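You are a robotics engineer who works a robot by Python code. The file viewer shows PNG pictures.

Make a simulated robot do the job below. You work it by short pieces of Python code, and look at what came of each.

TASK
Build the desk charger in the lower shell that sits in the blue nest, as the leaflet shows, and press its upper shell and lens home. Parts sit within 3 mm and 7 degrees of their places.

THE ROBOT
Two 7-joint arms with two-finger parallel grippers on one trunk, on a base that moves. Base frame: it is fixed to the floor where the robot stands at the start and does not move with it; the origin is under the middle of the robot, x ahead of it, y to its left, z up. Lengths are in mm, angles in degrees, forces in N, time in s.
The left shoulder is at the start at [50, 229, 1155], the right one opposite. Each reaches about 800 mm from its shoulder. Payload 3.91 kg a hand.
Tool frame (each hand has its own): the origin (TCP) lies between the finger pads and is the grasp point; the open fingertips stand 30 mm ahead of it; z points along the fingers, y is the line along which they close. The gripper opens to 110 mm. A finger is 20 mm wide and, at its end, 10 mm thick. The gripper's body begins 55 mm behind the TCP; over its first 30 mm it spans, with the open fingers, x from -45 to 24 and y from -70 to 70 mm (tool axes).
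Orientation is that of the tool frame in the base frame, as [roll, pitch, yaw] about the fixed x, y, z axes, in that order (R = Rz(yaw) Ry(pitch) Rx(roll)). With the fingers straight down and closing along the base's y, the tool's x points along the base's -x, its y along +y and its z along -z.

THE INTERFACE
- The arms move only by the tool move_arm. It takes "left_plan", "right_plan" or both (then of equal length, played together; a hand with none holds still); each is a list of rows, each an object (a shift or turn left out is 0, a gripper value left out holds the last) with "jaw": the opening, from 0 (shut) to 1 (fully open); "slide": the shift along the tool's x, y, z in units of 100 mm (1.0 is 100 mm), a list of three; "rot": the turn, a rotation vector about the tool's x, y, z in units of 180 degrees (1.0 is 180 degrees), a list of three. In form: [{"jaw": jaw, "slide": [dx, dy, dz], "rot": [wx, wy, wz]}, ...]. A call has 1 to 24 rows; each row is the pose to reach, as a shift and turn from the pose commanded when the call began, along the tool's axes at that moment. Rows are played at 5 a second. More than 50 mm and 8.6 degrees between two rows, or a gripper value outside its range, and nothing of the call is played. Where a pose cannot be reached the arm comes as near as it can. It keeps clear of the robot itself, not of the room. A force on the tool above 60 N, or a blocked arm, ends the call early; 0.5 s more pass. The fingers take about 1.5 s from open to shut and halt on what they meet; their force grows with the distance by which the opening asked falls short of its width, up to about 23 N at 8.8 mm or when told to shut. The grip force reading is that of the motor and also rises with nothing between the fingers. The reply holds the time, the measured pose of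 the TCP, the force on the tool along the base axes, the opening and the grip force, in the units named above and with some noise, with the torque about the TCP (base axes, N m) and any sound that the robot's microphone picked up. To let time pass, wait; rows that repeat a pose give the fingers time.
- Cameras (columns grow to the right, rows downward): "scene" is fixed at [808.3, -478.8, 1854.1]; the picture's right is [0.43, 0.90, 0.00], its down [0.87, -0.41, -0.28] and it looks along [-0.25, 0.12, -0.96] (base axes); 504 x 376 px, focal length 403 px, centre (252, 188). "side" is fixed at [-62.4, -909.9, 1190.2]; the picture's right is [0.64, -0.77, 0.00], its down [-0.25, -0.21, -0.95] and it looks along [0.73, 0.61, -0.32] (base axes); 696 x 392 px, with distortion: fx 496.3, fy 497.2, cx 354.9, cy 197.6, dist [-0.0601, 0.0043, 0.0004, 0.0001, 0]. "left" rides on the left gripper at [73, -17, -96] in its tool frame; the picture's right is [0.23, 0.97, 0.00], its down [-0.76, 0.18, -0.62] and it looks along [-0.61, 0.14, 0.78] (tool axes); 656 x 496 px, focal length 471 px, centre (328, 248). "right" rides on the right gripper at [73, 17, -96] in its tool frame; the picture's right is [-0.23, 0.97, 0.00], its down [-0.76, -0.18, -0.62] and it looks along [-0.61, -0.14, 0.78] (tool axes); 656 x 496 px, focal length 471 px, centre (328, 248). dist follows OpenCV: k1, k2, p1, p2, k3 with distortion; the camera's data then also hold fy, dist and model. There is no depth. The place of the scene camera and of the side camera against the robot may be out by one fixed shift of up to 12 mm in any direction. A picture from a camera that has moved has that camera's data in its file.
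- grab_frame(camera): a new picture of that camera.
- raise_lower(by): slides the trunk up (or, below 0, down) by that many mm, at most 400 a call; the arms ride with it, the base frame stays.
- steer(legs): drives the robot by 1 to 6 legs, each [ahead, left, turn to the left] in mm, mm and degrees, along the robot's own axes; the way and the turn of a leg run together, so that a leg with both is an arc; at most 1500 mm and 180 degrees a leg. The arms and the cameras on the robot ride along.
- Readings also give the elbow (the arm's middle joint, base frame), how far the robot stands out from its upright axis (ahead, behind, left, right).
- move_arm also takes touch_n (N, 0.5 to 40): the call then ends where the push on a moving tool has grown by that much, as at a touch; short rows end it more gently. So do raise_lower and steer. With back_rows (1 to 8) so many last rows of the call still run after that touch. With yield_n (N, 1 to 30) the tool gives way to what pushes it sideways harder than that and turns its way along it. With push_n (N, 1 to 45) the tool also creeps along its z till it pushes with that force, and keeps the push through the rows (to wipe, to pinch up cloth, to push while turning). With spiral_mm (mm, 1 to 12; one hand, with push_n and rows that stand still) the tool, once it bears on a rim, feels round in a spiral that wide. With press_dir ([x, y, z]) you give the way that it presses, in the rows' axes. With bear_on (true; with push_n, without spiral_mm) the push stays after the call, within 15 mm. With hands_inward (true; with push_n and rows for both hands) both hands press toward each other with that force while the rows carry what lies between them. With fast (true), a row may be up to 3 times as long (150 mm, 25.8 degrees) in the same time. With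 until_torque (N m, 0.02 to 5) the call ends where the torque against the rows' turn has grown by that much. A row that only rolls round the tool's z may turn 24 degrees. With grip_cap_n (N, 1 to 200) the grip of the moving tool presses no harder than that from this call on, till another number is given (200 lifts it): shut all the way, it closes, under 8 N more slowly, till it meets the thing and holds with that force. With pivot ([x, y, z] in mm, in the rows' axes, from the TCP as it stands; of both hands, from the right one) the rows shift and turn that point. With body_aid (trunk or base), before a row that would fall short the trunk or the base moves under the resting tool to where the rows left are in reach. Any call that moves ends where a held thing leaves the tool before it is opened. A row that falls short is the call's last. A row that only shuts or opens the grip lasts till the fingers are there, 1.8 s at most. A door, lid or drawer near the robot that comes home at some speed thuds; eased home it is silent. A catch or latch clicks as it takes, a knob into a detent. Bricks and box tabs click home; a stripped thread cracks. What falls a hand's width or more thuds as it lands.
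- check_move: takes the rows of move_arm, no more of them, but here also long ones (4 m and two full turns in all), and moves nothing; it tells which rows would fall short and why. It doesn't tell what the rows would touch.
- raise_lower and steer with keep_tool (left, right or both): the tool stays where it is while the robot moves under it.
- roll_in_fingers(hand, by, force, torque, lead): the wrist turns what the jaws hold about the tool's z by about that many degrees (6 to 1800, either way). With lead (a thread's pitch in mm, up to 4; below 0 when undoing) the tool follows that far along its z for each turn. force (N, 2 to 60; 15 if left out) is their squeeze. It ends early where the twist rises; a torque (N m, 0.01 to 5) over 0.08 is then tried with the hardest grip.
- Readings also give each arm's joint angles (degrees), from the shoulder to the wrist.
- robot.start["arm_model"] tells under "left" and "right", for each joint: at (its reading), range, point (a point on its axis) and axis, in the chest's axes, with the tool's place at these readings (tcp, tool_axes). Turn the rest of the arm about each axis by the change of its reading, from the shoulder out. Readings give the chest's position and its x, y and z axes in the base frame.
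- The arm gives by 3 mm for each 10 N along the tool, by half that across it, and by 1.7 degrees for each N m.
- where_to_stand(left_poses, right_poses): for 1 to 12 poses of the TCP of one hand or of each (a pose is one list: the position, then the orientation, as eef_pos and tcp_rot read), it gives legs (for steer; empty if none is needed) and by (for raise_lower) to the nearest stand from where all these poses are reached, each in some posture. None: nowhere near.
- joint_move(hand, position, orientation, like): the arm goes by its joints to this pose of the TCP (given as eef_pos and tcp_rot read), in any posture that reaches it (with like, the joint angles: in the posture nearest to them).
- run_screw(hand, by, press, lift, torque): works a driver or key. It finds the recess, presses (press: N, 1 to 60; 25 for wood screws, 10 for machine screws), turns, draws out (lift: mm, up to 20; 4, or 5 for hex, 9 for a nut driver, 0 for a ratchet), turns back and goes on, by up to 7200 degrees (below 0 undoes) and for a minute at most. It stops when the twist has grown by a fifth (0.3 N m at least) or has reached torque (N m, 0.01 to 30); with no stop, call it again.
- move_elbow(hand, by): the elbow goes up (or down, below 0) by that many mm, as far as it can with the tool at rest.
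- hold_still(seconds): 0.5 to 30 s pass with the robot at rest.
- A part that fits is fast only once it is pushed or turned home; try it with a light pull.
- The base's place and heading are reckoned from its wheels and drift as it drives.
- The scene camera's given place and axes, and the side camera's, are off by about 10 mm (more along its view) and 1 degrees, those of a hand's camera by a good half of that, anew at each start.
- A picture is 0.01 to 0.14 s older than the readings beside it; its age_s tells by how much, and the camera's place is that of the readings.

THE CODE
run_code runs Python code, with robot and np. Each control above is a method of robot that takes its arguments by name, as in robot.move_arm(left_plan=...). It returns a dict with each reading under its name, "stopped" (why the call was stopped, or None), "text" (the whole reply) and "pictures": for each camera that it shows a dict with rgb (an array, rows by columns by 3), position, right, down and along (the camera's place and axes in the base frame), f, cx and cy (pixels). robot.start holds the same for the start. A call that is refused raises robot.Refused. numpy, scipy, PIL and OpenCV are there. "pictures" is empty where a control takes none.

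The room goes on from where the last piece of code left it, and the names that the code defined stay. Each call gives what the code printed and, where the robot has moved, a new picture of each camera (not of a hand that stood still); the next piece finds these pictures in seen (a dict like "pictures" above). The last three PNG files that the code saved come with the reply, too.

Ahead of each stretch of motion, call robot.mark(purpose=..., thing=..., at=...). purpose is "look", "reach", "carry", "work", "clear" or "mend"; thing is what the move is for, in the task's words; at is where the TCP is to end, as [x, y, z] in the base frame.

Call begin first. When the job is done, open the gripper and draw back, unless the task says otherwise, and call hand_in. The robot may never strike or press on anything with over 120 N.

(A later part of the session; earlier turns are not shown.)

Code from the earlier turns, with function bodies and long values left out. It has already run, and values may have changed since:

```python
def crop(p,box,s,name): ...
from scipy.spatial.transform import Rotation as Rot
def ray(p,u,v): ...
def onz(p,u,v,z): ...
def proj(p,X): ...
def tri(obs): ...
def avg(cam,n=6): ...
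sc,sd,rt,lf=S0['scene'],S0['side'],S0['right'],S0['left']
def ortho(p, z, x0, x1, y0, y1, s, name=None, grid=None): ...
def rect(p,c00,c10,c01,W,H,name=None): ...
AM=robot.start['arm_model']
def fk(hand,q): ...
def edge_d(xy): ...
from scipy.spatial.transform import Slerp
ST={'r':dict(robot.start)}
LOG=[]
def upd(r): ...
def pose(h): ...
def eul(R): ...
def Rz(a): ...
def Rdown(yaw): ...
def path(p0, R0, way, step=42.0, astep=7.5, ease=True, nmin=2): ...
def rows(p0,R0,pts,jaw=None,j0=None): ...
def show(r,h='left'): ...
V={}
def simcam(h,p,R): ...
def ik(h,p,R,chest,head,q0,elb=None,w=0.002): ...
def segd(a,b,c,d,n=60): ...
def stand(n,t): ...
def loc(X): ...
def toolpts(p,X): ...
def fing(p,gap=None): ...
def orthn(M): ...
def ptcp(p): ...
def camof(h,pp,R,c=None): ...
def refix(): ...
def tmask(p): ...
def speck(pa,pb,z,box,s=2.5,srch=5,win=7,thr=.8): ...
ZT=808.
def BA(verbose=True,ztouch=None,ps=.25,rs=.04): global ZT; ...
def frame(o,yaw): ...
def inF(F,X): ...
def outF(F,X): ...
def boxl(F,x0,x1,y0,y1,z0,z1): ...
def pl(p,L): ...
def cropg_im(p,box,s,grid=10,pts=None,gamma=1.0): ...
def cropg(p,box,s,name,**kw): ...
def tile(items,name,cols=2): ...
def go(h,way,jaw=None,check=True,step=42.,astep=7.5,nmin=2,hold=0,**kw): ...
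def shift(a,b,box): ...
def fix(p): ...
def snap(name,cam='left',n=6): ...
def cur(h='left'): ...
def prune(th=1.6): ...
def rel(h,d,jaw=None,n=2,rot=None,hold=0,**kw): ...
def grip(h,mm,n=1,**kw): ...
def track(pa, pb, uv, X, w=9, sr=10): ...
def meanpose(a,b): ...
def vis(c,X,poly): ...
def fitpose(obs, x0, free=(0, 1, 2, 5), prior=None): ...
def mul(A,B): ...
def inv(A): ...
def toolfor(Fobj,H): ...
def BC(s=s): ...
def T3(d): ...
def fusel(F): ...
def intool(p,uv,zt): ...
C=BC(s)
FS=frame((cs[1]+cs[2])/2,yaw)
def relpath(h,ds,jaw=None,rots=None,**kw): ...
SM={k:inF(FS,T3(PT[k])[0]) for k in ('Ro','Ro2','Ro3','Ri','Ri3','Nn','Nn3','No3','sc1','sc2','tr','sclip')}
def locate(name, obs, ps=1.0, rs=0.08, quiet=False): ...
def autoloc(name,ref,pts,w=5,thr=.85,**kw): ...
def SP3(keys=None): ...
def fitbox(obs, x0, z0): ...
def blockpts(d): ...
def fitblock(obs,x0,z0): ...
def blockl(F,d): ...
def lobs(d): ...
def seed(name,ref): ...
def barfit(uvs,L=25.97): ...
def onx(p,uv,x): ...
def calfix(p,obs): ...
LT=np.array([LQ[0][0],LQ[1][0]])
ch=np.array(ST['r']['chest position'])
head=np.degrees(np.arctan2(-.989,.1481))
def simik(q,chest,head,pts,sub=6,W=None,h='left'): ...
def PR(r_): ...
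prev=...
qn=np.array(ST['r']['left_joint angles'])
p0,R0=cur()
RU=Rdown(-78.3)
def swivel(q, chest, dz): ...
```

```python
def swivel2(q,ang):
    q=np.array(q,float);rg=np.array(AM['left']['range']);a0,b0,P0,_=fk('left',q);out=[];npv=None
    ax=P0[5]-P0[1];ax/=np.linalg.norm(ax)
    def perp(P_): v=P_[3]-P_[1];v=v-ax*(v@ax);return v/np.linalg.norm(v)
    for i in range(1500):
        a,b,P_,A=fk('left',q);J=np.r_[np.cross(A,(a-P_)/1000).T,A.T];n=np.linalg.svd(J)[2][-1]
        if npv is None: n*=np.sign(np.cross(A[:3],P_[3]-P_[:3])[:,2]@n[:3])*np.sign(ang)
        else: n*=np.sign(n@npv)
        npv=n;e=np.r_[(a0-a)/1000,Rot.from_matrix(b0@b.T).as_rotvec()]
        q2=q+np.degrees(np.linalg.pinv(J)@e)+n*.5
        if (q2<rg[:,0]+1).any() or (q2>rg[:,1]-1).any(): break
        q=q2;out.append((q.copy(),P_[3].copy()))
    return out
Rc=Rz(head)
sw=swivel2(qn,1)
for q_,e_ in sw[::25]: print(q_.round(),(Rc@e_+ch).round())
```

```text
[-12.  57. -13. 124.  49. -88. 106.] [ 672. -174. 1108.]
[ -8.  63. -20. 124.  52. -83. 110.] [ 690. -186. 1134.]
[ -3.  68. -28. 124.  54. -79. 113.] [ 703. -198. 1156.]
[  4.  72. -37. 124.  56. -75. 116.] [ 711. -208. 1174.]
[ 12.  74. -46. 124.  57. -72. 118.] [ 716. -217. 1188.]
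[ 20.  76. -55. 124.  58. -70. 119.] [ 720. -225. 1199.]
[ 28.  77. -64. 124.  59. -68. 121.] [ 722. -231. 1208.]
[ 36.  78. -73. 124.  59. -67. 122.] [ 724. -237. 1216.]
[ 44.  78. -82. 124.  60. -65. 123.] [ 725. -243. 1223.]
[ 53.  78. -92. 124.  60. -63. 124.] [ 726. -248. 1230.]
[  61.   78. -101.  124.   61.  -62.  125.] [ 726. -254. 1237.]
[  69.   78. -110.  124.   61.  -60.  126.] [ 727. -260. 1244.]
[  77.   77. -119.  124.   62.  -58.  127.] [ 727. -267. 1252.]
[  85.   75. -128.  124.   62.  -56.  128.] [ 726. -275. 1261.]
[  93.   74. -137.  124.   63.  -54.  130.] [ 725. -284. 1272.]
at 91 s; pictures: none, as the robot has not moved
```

```python
rg=np.array(AM['left']['range'])
def margin(o): return round(min(min((x[0]-rg[:,0]).min(),(rg[:,1]-x[0]).min()) for x in o))
routes={'over':[(np.array([740,-400,1135.]),Rdown(-45)),(np.array([966,-295,1135.]),RU)],
        'round':[(np.array([760,-540,1010.]),Rdown(-40)),(np.array([920,-520,1010.]),Rdown(-60)),(np.array([966,-400,1000.]),Rdown(-72)),(np.array([966,-295,960.]),RU)]}
for nm,rt_ in routes.items():
  for cz in (1281,1250):
    chs=np.array([186.1,-212.7,cz])
    for i in (150,225,275,325):
        qs=simik(sw[i][0],ch,head,[(p0+[0,0,1281.4-cz],R0)],sub=5)[-1][0]
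        o=simik(qs,chs,head,rt_,sub=15)
        d=simik(o[-1][0],chs,head,[(np.array([966,-295,z]),RU) for z in (950,900,843.)],sub=15)
        print(nm,cz,sw[i][0][:3].round(),'hover',o[-1][0].round(),o[-1][1][3].round(),round(max(x[2] for x in o),1),'->',d[-1][0].round(),'err',round(d[-1][2],1),d[-1][1][3].round(),'clear',[round(segd(x[1][3],x[1][5],*LT)) for x in d],'margin',margin(o+d))
```

```text
over 1281 [ 28.  77. -64.] hover [ 47. 107. -60.  58. 106. -86. -43.] [ 711. -137. 1340.] 0.0 -> [ 32.  74. -94.  26. 144. -55. -63.] err 0.0 [ 718. -239. 1193.] clear [134, 97, 47] margin 20
over 1281 [ 53.  78. -92.] hover [ 70. 104. -70.  58.  94. -93. -42.] [ 714. -132. 1307.] 0.0 -> [  42.   74. -114.   26.  157.  -53.  -66.] err 0.0 [ 718. -248. 1197.] clear [133, 98, 49] margin 7
over 1281 [  69.   78. -110.] hover [ 88. 103. -80.  58.  86. -98. -42.] [ 716. -133. 1286.] 0.0 -> [  45.   73. -123.   26.  163.  -53.  -67.] err 0.0 [ 718. -252. 1198.] clear [131, 99, 50] margin 1
over 1281 [  85.   75. -128.] hover [ 107.  103.  -90.   58.   78. -102.  -42.] [ 717. -137. 1267.] 0.0 -> [  45.   73. -123.   26.  163.  -53.  -67.] err 0.0 [ 718. -252. 1198.] clear [128, 100, 50] margin 0
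over 1250 [ 28.  77. -64.] hover [ 47. 107. -54.  57. 103. -92. -43.] [ 711. -137. 1310.] 0.0 -> [ 38.  82. -96.  37. 138. -54. -58.] err 0.0 [ 726. -221. 1199.] clear [130, 94, 51] margin 23
over 1250 [ 53.  78. -92.] hover [  71.  103.  -63.   57.   89. -100.  -42.] [ 716. -136. 1275.] 0.0 -> [  53.   81. -117.   37.  146.  -52.  -60.] err 0.0 [ 727. -229. 1203.] clear [126, 93, 53] margin 15
over 1250 [  69.   78. -110.] hover [  90.  102.  -73.   57.   81. -104.  -42.] [ 718. -140. 1255.] 0.0 -> [  63.   80. -134.   37.  154.  -51.  -63.] err 0.0 [ 727. -238. 1207.] clear [123, 92, 54] margin 10
over 1250 [  85.   75. -128.] hover [ 109.  101.  -85.   57.   74. -108.  -43.] [ 719. -146. 1239.] 0.0 -> [  69.   79. -145.   37.  161.  -51.  -65.] err 0.0 [ 727. -245. 1209.] clear [117, 91, 55] margin 2
round 1281 [ 28.  77. -64.] hover [ 22.  96. -69.  52. 127. -59. -50.] [ 727. -184. 1295.] 0.0 -> [ 22.  74. -70.  26. 129. -57. -60.] err 0.0 [ 716. -229. 1186.] clear [136, 96, 44] margin 24
round 1281 [ 53.  78. -92.] hover [ 50.  95. -92.  52. 121. -61. -48.] [ 726. -175. 1286.] 0.0 -> [ 35.  74. -99.  26. 147. -54. -64.] err 0.0 [ 718. -241. 1194.] clear [134, 97, 48] margin 17
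round 1281 [  69.   78. -110.] hover [  70.   96. -107.   52.  117.  -63.  -47.] [ 725. -170. 1279.] 0.0 -> [  43.   73. -117.   26.  159.  -53.  -66.] err 0.0 [ 718. -249. 1198.] clear [133, 98, 49] margin 5
round 1281 [  85.   75. -128.] hover [  89.   97. -122.   52.  112.  -65.  -46.] [ 724. -164. 1271.] 0.0 -> [  46.   73. -124.   26.  164.  -53.  -67.] err 0.0 [ 718. -253. 1198.] clear [131, 99, 50] margin 0
round 1250 [ 28.  77. -64.] hover [ 29.  99. -72.  55. 124. -62. -48.] [ 724. -173. 1280.] 0.0 -> [ 25.  82. -77.  37. 132. -55. -56.] err 0.0 [ 725. -214. 1194.] clear [132, 94, 48] margin 24
round 1250 [ 53.  78. -92.] hover [ 57.  99. -91.  55. 115. -66. -46.] [ 723. -160. 1264.] 0.0 -> [  45.   82. -105.   37.  142.  -53.  -59.] err 0.0 [ 727. -224. 1201.] clear [128, 93, 52] margin 22
round 1250 [  69.   78. -110.] hover [  77.   99. -105.   55.  108.  -69.  -44.] [ 721. -153. 1252.] 0.0 -> [  58.   81. -125.   37.  150.  -52.  -61.] err 0.0 [ 727. -233. 1205.] clear [125, 93, 53] margin 14
round 1250 [  85.   75. -128.] hover [  97.  100. -118.   55.  101.  -73.  -43.] [ 719. -146. 1236.] 0.0 -> [  69.   79. -144.   37.  160.  -51.  -65.] err 0.0 [ 728. -244. 1209.] clear [120, 92, 55] margin 3
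at 91 s; pictures: none, as the robot has not moved
```

```python
robot.mark(purpose='reach',thing='USB block',at=[966.,-295.,843.])
r=upd(robot.move_elbow(hand='left',by=125));show(r)
way=[(np.array([730,-400,1150.]),Rdown(-45)),(np.array([966,-288,1150.]),RU)]
o=simik(r['left_joint angles'],ch,head,way,sub=15);print(o[-1][0].round(),o[-1][1][3].round())
ck=go('left',way,check='only')
```

```text
t 92.9 stop None pos [553.3, -451.5, 898.2] rot [-179.9, -0.1, 169.6] F [0.1, 0.1, 0.3] T [0.05, -0.01, 0.02] gap 7.8 grip 0.1 q [45.9, 78.0, -84.4, 123.5, 59.8, -64.6, 123.1] elb [723.6, -246.4, 1223.4] chest [187.1, -212.8, 1281.9]
  >> stops so far: 1
[ 64. 106. -64.  58.  96. -94. -42.] [ 712. -129. 1318.]
15 every row is in reach
at 93 s; pictures: scene, side
```

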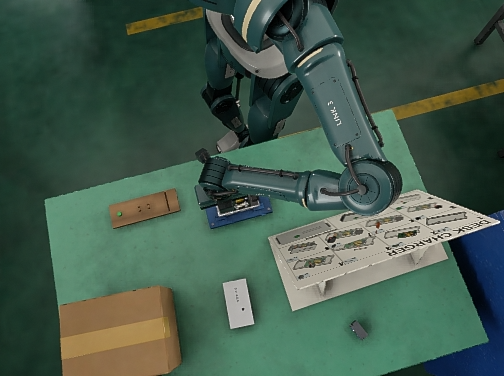

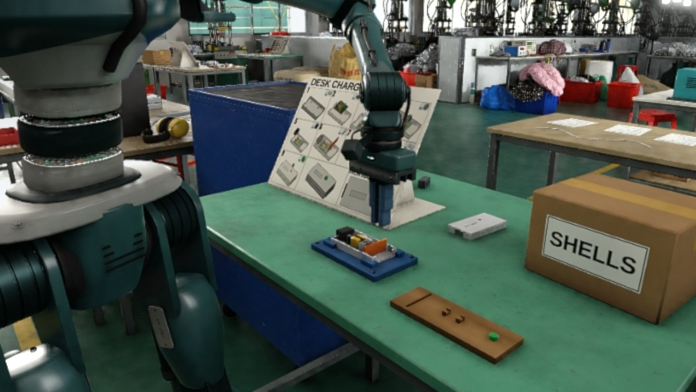

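```python
r=go('left',way,jaw=58)
if not r['stopped']:
    r=upd(robot.raise_lower(by=-30));show(r)
u0=snap('u0')
chs=np.array(r['chest position'])
d=simik(r['left_joint angles'],chs,head,[(np.array([966,-295,z]),RU) for z in (950,900,843.)],sub=15)
print([(x[0].round().tolist(),x[1][3].round().tolist(),round(segd(x[1][3],x[1][5],*LT))) for x in d])
```

```text
t 96.6 stop None pos [965.5, -289.1, 1150.9] rot [179.9, -0.1, 101.6] F [-0.2, -0.8, -0.1] T [0.03, 0.0, 0.01] gap 57.9 grip 0.1 q [65.7, 105.2, -65.1, 58.0, 94.5, -94.5, -42.5] elb [715.1, -126.8, 1315.9] chest [187.1, -212.9, 1281.8]
  >> left joints allow a turn about the tool's z of: [130.0, -210.0]
  >> stops so far: 1
  err [-0.16 -1.38  1.08] [ 0.05 -0.01 -0.1 ]
t 97.6 stop None pos [966.6, -289.9, 1121.0] rot [179.9, 0.0, 101.6] F [-0.9, -0.3, -0.6] T [0.02, 0.01, 0.01] gap 57.9 grip 0.0 q [68.0, 104.9, -66.3, 58.1, 93.5, -95.0, -42.4] elb [712.3, -130.6, 1283.1] chest [186.1, -213.7, 1252.7]
  >> stops so far: 1
u0 tcp [ 966.85 -289.93 1120.72] [179.98  -0.   101.6 ] cam-rd [ 0.83 -0.1  -0.93]
[([66.0, 98.0, -100.0, 54.0, 114.0, -65.0, -46.0], [723.0, -163.0, 1258.0], 128), ([62.0, 91.0, -109.0, 48.0, 126.0, -57.0, -51.0], [728.0, -191.0, 1241.0], 94), ([50.0, 81.0, -114.0, 36.0, 147.0, -52.0, -61.0], [727.0, -230.0, 1203.0], 53)]
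at 98 s; pictures: scene, right, left, side
```

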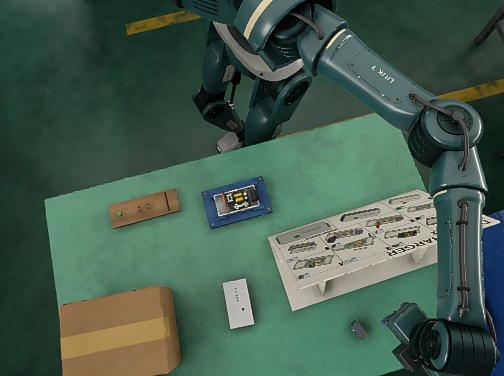

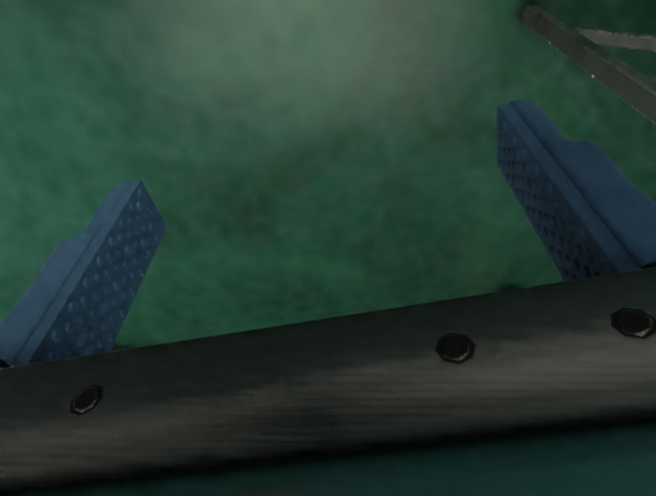

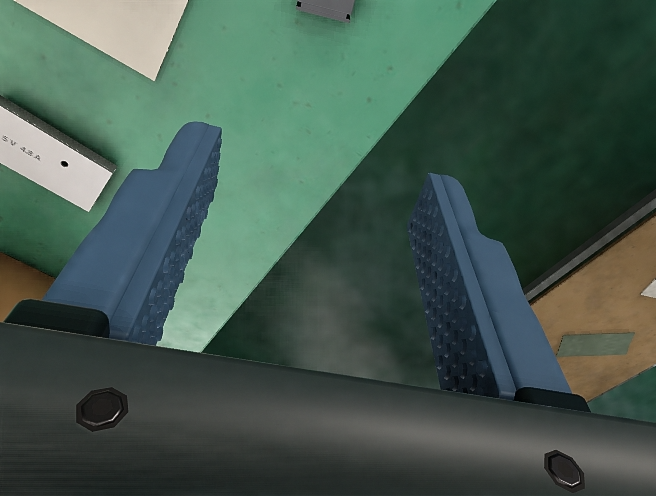

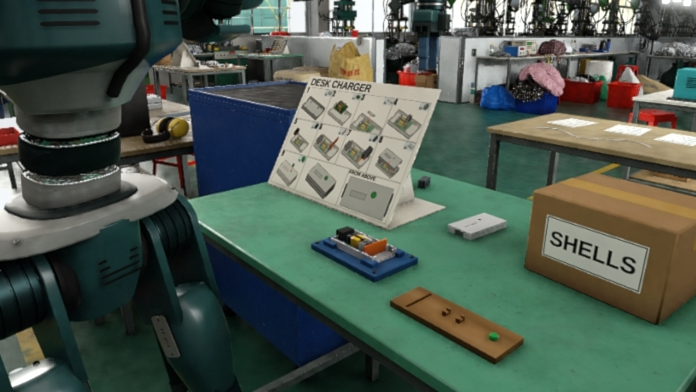

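```python
print([onz(u0,*q,ZT+21).round(1) for q in ((296,10),(349,22))])
r=go('left',[(np.array([964,-286,892.]),RU)],step=36,hold=1)
u1=snap('u1')
def armclear(r):
    a,b,P_,A=fk('left',r['left_joint angles']);Pw=P_@np.array(r['chest axes'])+r['chest position'];return round(segd(Pw[3],Pw[5],*LT),1)
print('clear',armclear(r))
cropg(u1,(235,70,425,220),6.5,'a.png',gamma=.6)
```

```text
[array([ 948.1, -308.8,  820.5]), array([ 988.1, -299.5,  820.5])]
t 99.5 stop None pos [962.1, -284.9, 892.3] rot [179.9, -0.1, 101.6] F [-0.9, 0.5, -0.7] T [0.03, 0.01, -0.01] gap 57.9 grip 0.1 q [60.7, 91.6, -110.8, 48.8, 128.8, -55.5, -52.4] elb [727.8, -190.3, 1241.2] chest [186.2, -213.8, 1252.7]
  >> left joints allow a turn about the tool's z of: [120.0, -220.0]
  >> stops so far: 1
  err [-1.58  0.68  0.  ] [ 0.08  0.01 -0.06]
u1 tcp [ 962.42 -285.32  892.  ] [180.    -0.08 101.64] cam-rd [ 1.06 -1.39 -1.  ]
clear 87.2
at 100 s; pictures: scene, left, side, a.png
```

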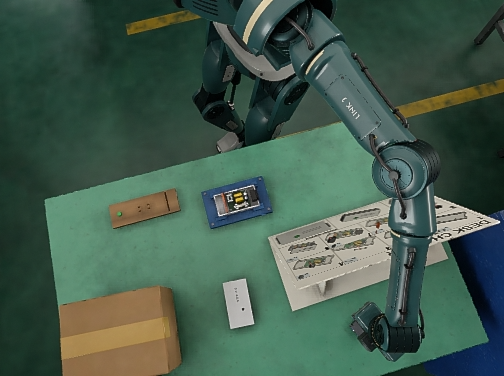

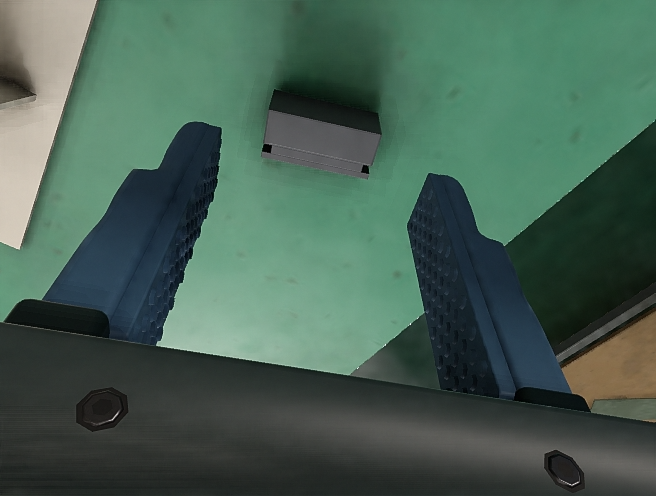

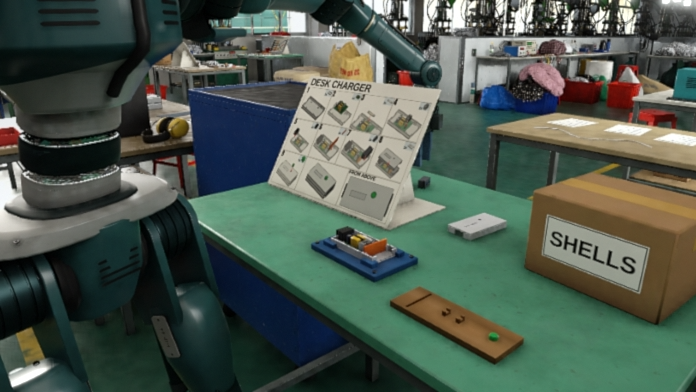

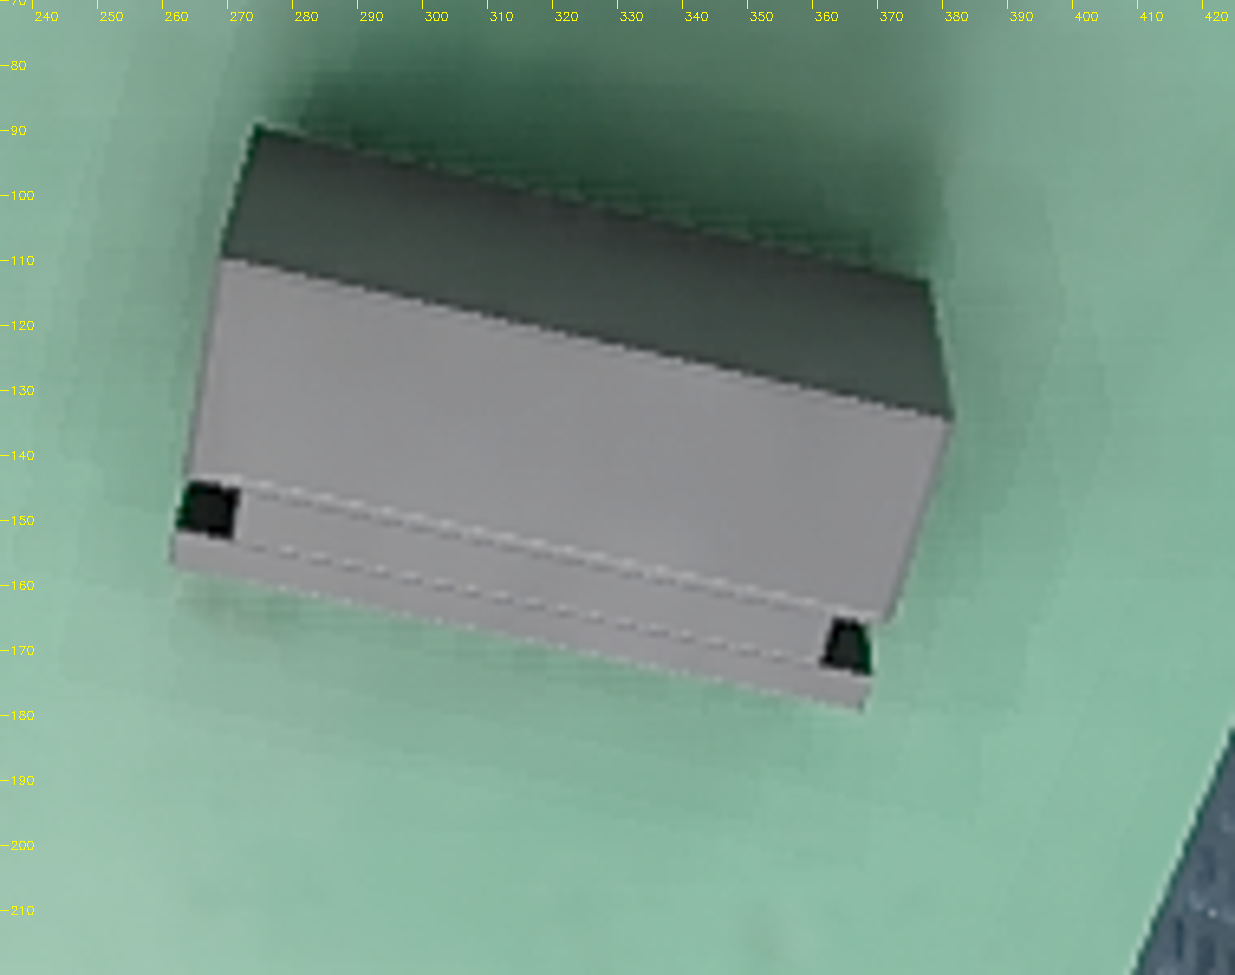

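```python
ou1={'bbb+':(274.5,88.9),'bbb-':(377.9,113.2),'bbt+':(269,109.5),'bbt-':(381.9,134.8),'bft+':(263.6,143.7),'bft-':(371.6,165.8),'nbt+':(272.2,145.1),'nft+':(270.8,153.2),'nbt-':(363.5,164.6),'nft-':(361,172.3),'fit+':(261.9,151.5),'fit-':(369.5,174.2),'fot+':(261.2,157.1),'fot-':(367.8,179.4)}
FU,du=fitblock([(u1,k,uv) for k,uv in ou1.items()],[967,-301,101.7,4.1,1.77,16,21,17.6,21],ZT)
yu=eul(FU[1])[2]-180;RU2=Rdown(yu)
tg=outF(FU,[6.3,0,21-7.7+30]);print(tg,yu)
d=simik(r['left_joint angles'],np.array(r['chest position']),head,[(tg+[0,0,z],RU2) for z in (20,0)],sub=15)
print([(x[0].round().tolist(),x[1][3].round().tolist(),round(segd(x[1][3],x[1][5],*LT))) for x in d])
way=[(tg+[0,0,24],RU2),(tg,RU2)]
ck=go('left',way,check='only',step=14)
```

```text
block [ 966.57 -299.9   101.9     4.15    1.73   15.13   21.07   17.75   20.57] rms 0.19
[ 965.27 -293.73  842.81] -78.10078271805128
[([56.0, 85.0, -114.0, 42.0, 139.0, -53.0, -57.0], [729.0, -215.0, 1221.0], 68), ([51.0, 81.0, -115.0, 37.0, 147.0, -52.0, -60.0], [727.0, -229.0, 1204.0], 53)]
5 every row is in reach
at 100 s; pictures: scene, side
```

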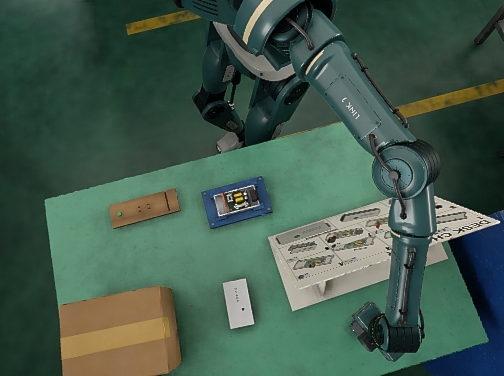

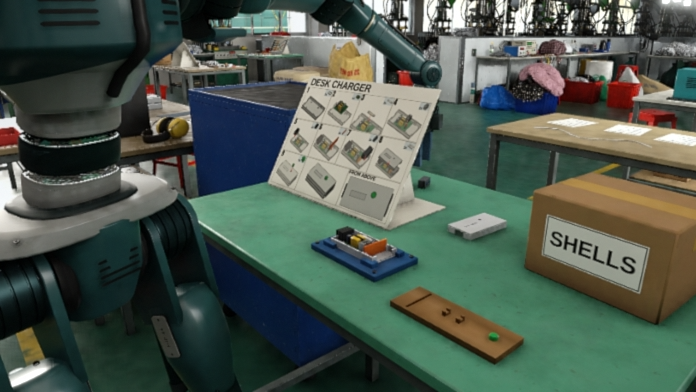

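```python
r=go('left',way,jaw=51,step=14,hold=1)
u2=snap('u2');print('clear',armclear(r))
cropg(u2,(215,90,435,250),5.6,'a.png',gamma=.6,pts=pl(u2,blockl(FU,du)))
cropg(avg('side',3),(340,30,470,130),8,'b.png')
```

```text
t 101.1 stop None pos [966.5, -292.1, 842.7] rot [-179.9, 0.0, 102.0] F [0.4, -0.3, 0.8] T [0.03, 0.0, 0.0] gap 50.9 grip 0.1 q [49.6, 80.9, -114.2, 36.1, 146.9, -52.4, -60.5] elb [727.7, -229.7, 1204.7] chest [186.1, -213.8, 1252.7]
  >> left joints allow a turn about the tool's z of: [110.0, -230.0]
  >> stops so far: 1
  err [ 0.96  1.19 -0.22] [-0.02  0.13  0.2 ]
u2 tcp [ 966.23 -292.54  842.59] [-179.87   -0.01  102.1 ] cam-rd [-0.91 -1.48 -0.37]
clear 52.6
at 101 s; pictures: scene, left, side, a.png, b.png
```

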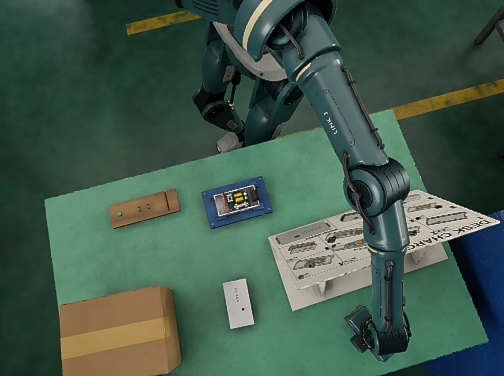

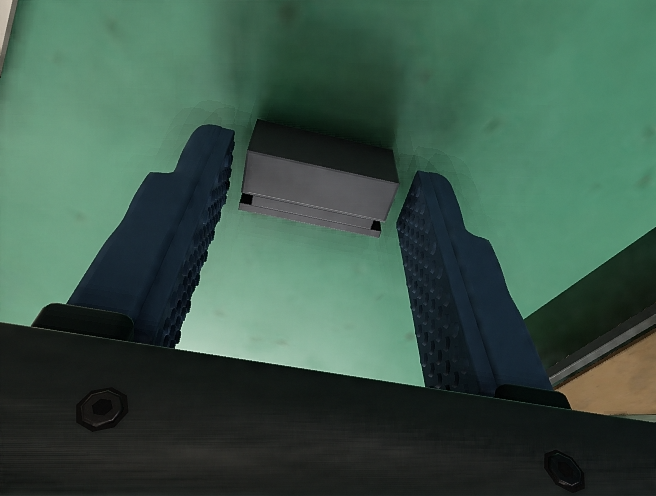

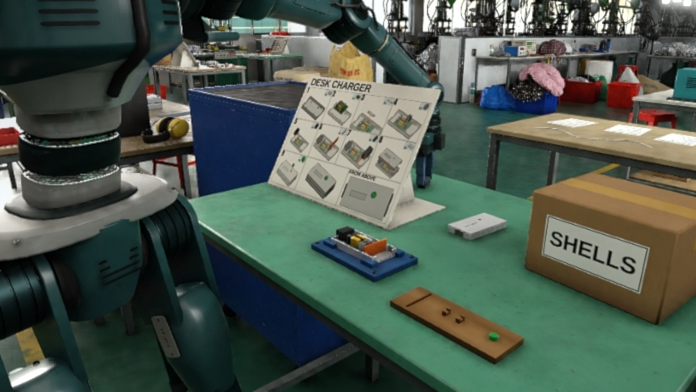

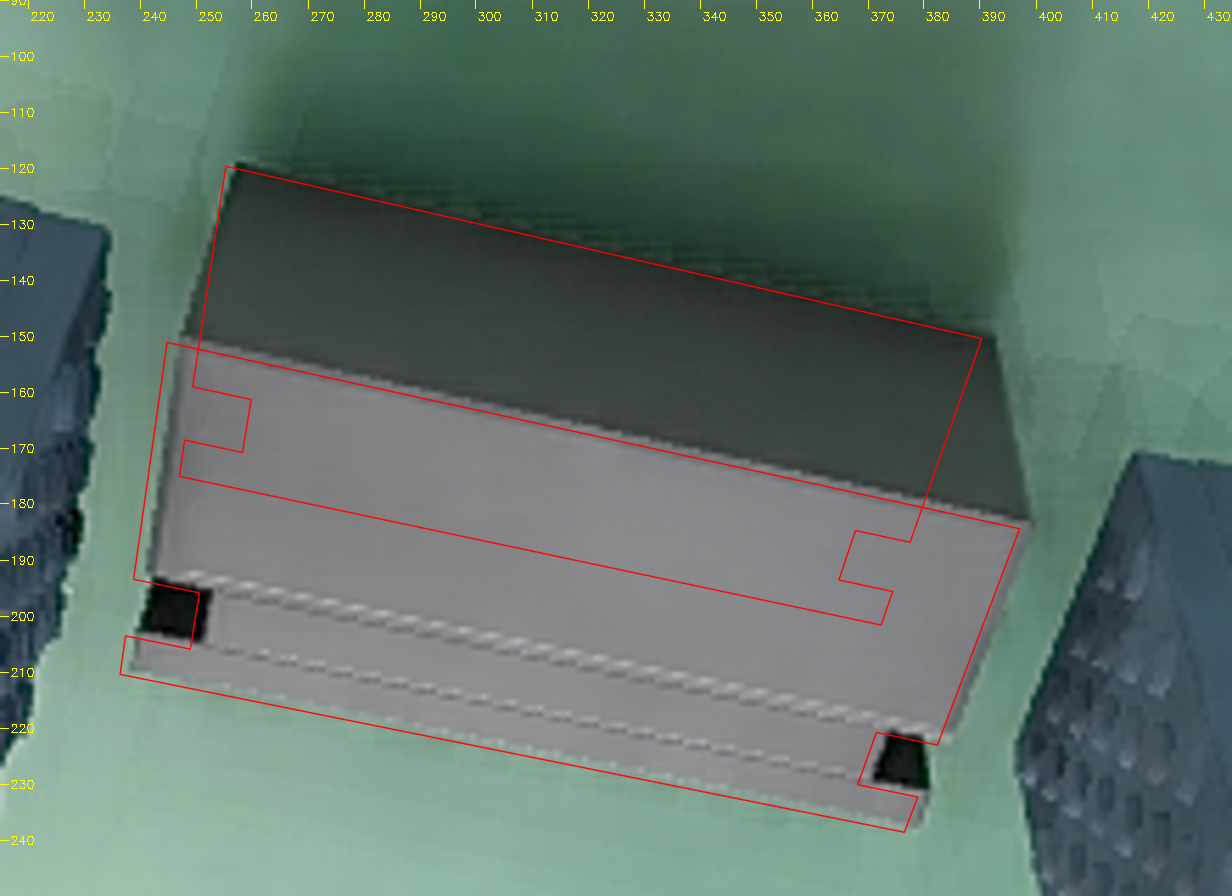

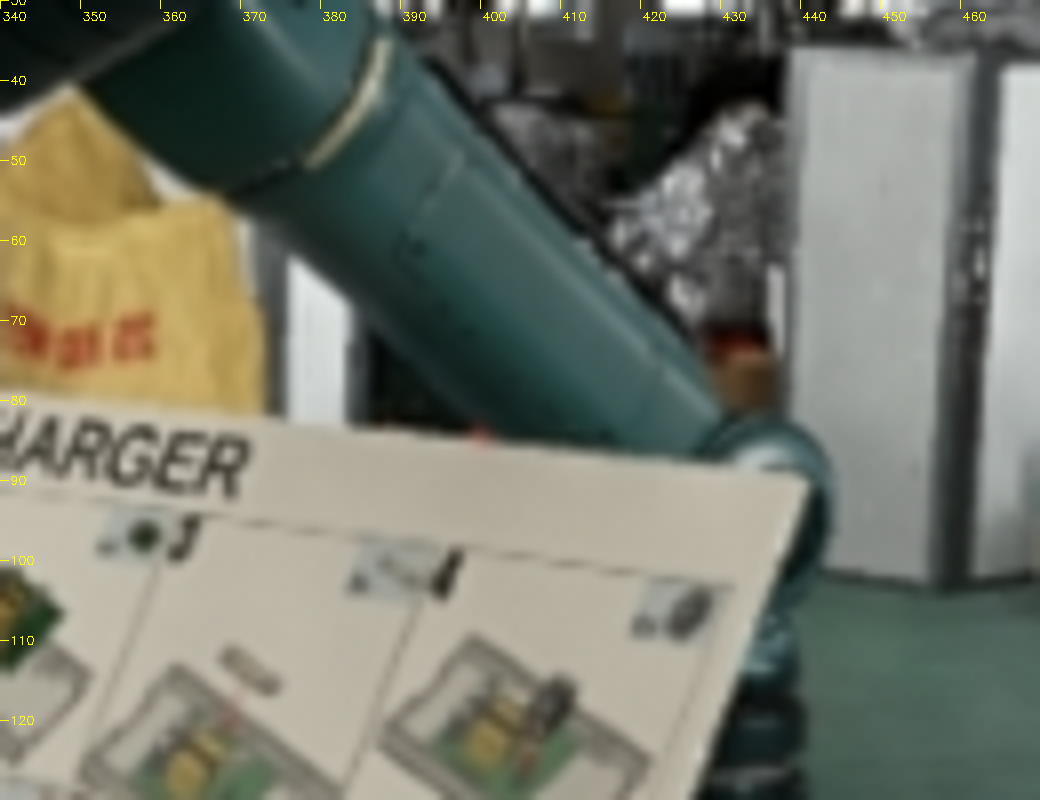

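```python
r=grip('left',0,grip_cap_n=22)
u3=snap('u3')
cropg(u3,(225,105,415,250),6.8,'a.png',gamma=.6)
print('leaflet moved?',shift(sc,avg('scene',4),(272,225,330,300)))
```

```text
t 102.2 stop None pos [966.6, -292.1, 842.7] rot [-179.9, 0.0, 102.0] F [0.3, -0.9, 0.2] T [0.0, 0.02, 0.0] gap 41.1 grip 23.1 q [49.6, 80.9, -114.2, 36.1, 146.9, -52.4, -60.6] elb [727.7, -229.7, 1204.7] chest [186.2, -213.8, 1252.7]
  >> left joints allow a turn about the tool's z of: [110.0, -230.0]
  >> stops so far: 1
u3 tcp [ 966.33 -292.55  842.6 ] [-179.87    0.    102.11] cam-rd [-0.9  -1.52 -0.34]
leaflet moved? [-0.1   0.01]
at 102 s; pictures: scene, left, side, a.png
```

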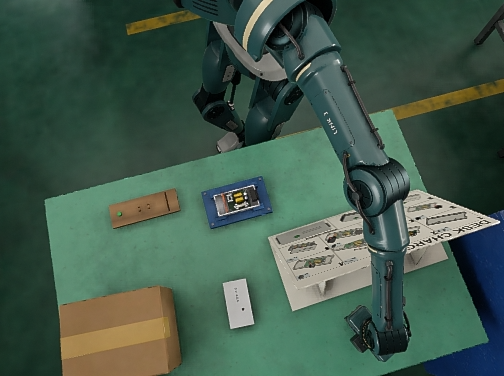

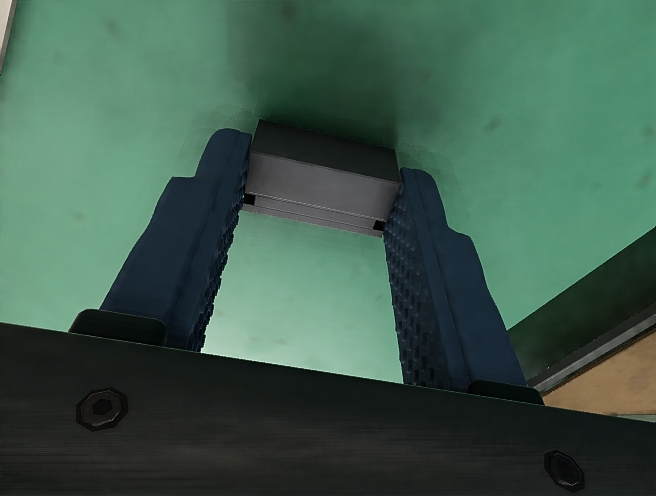

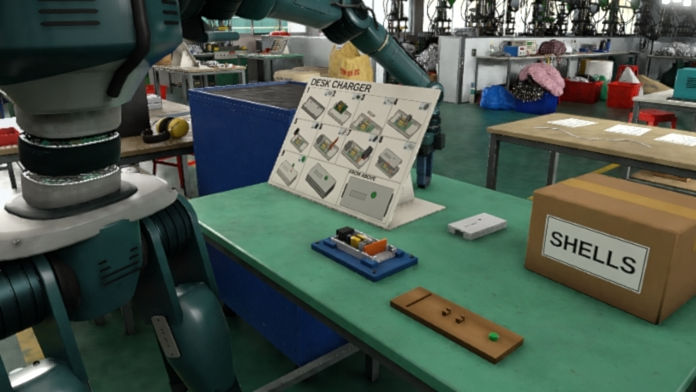

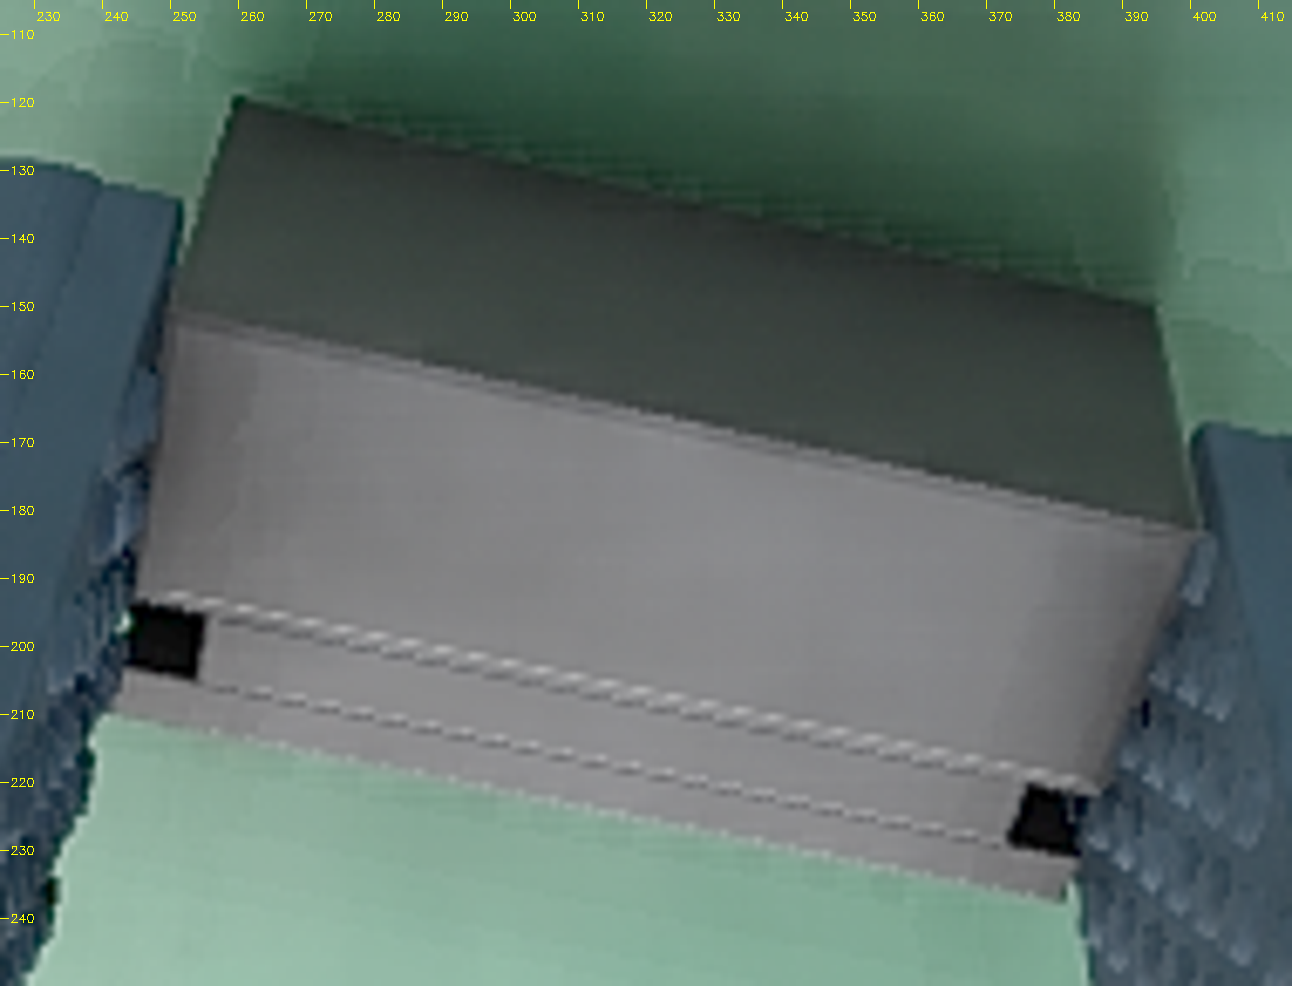

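```python
ou3={'bbb+':(259.6,118.8),'bbb-':(395.1,150),'bbt+':(249.3,150.9),'bbt-':(401.8,183.1),'nbt+':(255.4,195),'nft+':(254.1,205.3),'nbt-':(376.2,220.1),'nft-':(372.9,229.3),'fot-':(381.5,237.6)}
for hh in (21,20.6):
    du=np.array([4.13,1.77,14.95,21.0,17.68,hh]);M=blockpts(du)
    Fu=fitpose([(u3,M[k],uv) for k,uv in ou3.items()],[*FU[0],0,0,101.9])
    HU=mul(inv(u3['tcp']),Fu);print(HU[0],eul(HU[1]))
Tg=toolfor((outF(FS,[53.72,0,7]),FS[1]@Rz(180)),HU);print(Tg[0],eul(Tg[1]))
p0,R0=cur()
way1=[(np.array([p0[0]-2,p0[1],1140.]),R0),(np.array([720,-400,1140.]),Rdown(-92)),(Tg[0]+[14,-4,50],Tg[1]),Tg]
pts=path(p0,R0,way1,44,7.5);print(len(pts))
o=simik(r['left_joint angles'],np.array(r['chest position']),head,pts,sub=3)
for (p_,_),x in zip(pts,o): print(p_.round(),x[0].round(),x[1][3].round(),'arm',round(segd(x[1][3],x[1][5],*LT)),'block',round(segd(p_-[0,0,43],p_+[0,0,55],*LT)))
```

```text
fit [ 967.72 -298.82  799.49    0.      0.    102.1 ] rms px 0.35
[-6.42  0.14 43.1 ] [179.87   0.     0.  ]
fit [ 967.69 -298.75  799.96    0.      0.    102.1 ] rms px 0.28
[-6.34  0.12 42.64] [179.87   0.     0.01]
[ 538.02 -466.5   874.97] [-179.87    0.     79.58]
22
[ 966. -293.  866.] [  56.   86. -114.   42.  138.  -54.  -56.] [ 729. -213. 1223.] arm 71 block 190
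[ 966. -293.  910.] [  64.   93. -108.   50.  124.  -59.  -50.] [ 727. -183. 1246.] arm 100 block 161
[ 966. -293.  953.] [  67.   98. -100.   55.  113.  -66.  -45.] [ 723. -159. 1259.] arm 130 block 140
[ 965. -293.  997.] [ 69. 102. -92.  58. 106. -73. -43.] [ 718. -143. 1268.] arm 160 block 130
[ 965. -293. 1040.] [ 70. 104. -84.  60. 101. -81. -42.] [ 715. -133. 1274.] arm 189 block 130
[ 964. -293. 1083.] [ 70. 105. -75.  60.  97. -89. -41.] [ 713. -128. 1278.] arm 216 block 129
[ 954. -297. 1115.] [ 70. 106. -69.  63.  94. -94. -39.] [ 710. -123. 1283.] arm 235 block 120
[ 931. -307. 1134.] [ 71. 108. -66.  70.  94. -97. -35.] [ 706. -112. 1287.] arm 248 block 104
[ 897. -322. 1140.] [ 72. 111. -66.  80.  96. -97. -29.] [ 700.  -99. 1290.] arm 255 block 77
[ 857. -340. 1140.] [ 72. 113. -67.  91.  97. -97. -23.] [ 695.  -90. 1292.] arm 260 block 48
[ 818. -357. 1140.] [ 73. 114. -66. 100.  98. -97. -17.] [ 693.  -86. 1292.] arm 265 block 38
[ 778. -375. 1140.] [ 73. 113. -65. 107.  99. -97. -11.] [ 694.  -88. 1291.] arm 271 block 57
[ 741. -391. 1133.] [ 73. 112. -65. 114.  99. -96.  -5.] [ 698.  -95. 1289.] arm 273 block 83
[ 708. -405. 1116.] [ 72. 110. -66. 120.  99. -93.  -0.] [ 703. -105. 1287.] arm 269 block 109
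[ 680. -417. 1089.] [ 71. 107. -69. 124.  96. -89.   5.] [ 708. -117. 1284.] arm 257 block 136
[ 654. -428. 1056.] [ 68. 104. -73. 127.  92. -84.  10.] [ 715. -135. 1279.] arm 245 block 163
[ 628. -438. 1023.] [ 66.  99. -76. 129.  86. -79.  16.] [ 722. -158. 1269.] arm 237 block 190
[ 602. -449.  990.] [ 63.  93. -80. 130.  80. -76.  21.] [ 728. -187. 1255.] arm 226 block 218
[ 577. -460.  956.] [ 60.  87. -82. 129.  74. -74.  27.] [ 730. -217. 1236.] arm 209 block 250
[ 553. -469.  922.] [ 57.  80. -85. 127.  68. -71.  31.] [ 728. -246. 1214.] arm 191 block 282
[ 542. -468.  890.] [ 54.  76. -88. 125.  63. -68.  34.] [ 724. -260. 1198.] arm 179 block 303
[ 538. -467.  875.] [ 52.  75. -89. 123.  61. -67.  36.] [ 722. -265. 1191.] arm 174 block 312
at 102 s; pictures: none, as the robot has not moved
```

```python
robot.mark(purpose='carry',thing='USB block',at=[538.,-466.5,856.7])
r=go('left',way1,step=44,hold=1)
u4=snap('u4');print('slip',shift(u3,u4,(270,135,385,225)))
cropg(u4,(130,0,520,280),3.4,'a.png',gamma=.9,grid=20)
```

```text
t 107.0 stop None pos [536.6, -465.3, 873.4] rot [179.9, -0.2, 79.7] F [-0.1, 0.3, 0.3] T [-0.01, -0.02, 0.03] gap 41.1 grip 23.2 q [50.8, 74.2, -87.7, 123.1, 60.2, -67.3, 35.9] elb [721.7, -264.7, 1189.8] chest [186.7, -214.7, 1253.6]
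  >> left joints allow a turn about the tool's z of: [210.0, -140.0]
  >> stops so far: 1
  err [-0.81  0.91 -1.6 ] [ 0.15 -0.27  0.16]
u4 tcp [ 537.21 -465.59  873.37] [179.89  -0.2   79.74] cam-rd [ 2.03 -0.97 -0.11]
slip [-6.29 -3.69]
at 107 s; pictures: scene, left, side, a.png
```

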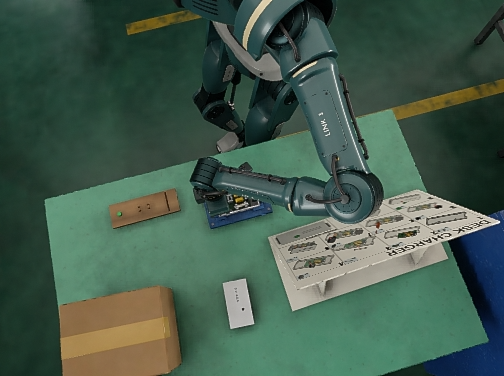

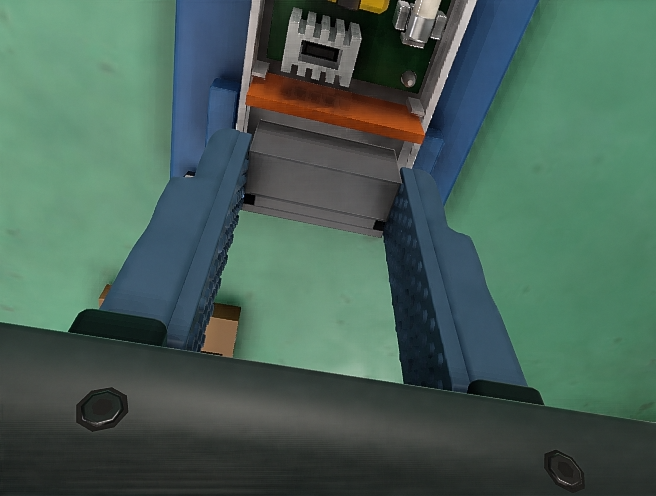

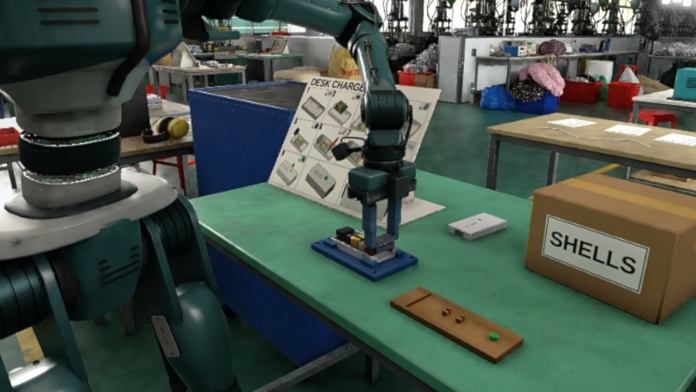

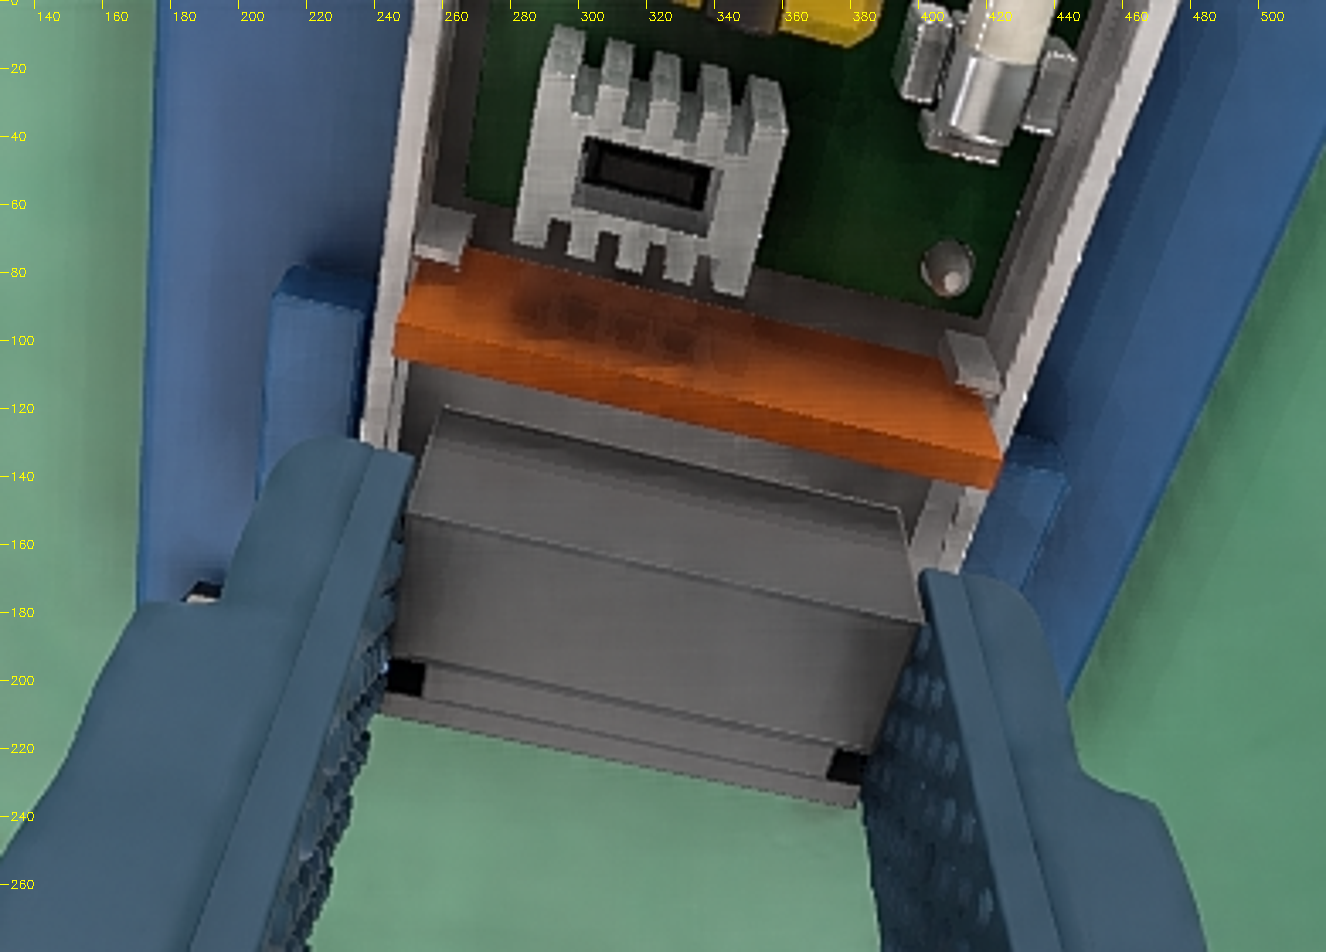

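```python
import inspect
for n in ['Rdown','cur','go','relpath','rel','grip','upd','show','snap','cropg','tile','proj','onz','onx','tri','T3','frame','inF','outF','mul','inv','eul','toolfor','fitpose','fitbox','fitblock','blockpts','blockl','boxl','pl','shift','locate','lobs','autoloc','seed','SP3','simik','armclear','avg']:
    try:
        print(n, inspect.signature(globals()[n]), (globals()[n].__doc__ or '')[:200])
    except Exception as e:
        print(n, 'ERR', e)
print({k:np.round(v,2).tolist() for k,v in SM.items()})
print(list(V.keys()))
print(list(C.keys()))
print(V['u4'].keys())
from PIL import Image
Image.fromarray(V['u4']['rgb']).resize((1312,992),Image.LANCZOS).save('a.png')
```

```text
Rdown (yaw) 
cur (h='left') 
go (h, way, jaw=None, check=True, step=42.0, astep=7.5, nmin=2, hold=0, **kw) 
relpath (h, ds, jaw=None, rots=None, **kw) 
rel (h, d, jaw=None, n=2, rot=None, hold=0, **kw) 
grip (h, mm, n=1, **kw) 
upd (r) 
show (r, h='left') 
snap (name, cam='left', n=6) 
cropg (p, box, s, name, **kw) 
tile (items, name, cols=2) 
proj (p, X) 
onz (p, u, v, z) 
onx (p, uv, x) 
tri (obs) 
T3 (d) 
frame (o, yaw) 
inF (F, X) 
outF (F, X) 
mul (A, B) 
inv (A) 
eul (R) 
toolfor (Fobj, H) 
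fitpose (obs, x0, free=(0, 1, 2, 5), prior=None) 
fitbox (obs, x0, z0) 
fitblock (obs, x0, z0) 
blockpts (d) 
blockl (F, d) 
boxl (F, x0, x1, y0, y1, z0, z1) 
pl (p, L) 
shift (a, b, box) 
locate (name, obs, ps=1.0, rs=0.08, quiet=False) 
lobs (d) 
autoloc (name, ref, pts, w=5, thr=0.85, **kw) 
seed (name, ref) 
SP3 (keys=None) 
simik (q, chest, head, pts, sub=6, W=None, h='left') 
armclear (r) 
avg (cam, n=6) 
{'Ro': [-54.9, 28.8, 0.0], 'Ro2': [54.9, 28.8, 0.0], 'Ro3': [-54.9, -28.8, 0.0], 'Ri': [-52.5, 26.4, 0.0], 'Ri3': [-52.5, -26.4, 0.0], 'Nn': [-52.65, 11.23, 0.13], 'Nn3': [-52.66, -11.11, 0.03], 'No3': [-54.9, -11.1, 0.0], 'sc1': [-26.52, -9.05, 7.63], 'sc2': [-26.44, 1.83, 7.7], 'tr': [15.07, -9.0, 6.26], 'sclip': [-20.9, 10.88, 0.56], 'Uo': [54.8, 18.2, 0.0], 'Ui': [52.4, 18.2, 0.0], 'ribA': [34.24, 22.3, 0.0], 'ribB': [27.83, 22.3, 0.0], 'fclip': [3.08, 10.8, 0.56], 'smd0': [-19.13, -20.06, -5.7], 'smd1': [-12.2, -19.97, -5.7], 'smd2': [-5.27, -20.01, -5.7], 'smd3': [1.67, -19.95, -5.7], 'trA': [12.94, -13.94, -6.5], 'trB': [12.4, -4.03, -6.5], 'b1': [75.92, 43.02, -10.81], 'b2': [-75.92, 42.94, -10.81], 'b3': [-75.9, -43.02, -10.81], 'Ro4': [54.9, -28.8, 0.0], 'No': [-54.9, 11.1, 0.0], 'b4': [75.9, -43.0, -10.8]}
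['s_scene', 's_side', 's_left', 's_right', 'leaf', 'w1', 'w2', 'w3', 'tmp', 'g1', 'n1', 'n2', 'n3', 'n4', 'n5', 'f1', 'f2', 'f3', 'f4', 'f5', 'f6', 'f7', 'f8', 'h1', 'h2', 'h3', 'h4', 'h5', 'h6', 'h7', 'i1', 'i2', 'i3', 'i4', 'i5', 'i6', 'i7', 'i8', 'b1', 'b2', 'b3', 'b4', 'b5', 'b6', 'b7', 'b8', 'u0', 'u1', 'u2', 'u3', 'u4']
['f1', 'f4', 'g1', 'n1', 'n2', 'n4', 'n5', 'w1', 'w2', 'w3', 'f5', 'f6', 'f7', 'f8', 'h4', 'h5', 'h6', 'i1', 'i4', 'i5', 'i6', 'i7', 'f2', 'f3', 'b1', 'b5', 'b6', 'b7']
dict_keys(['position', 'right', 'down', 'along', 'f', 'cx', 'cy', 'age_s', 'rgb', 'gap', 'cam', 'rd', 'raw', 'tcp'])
at 107 s; pictures: a.png
```

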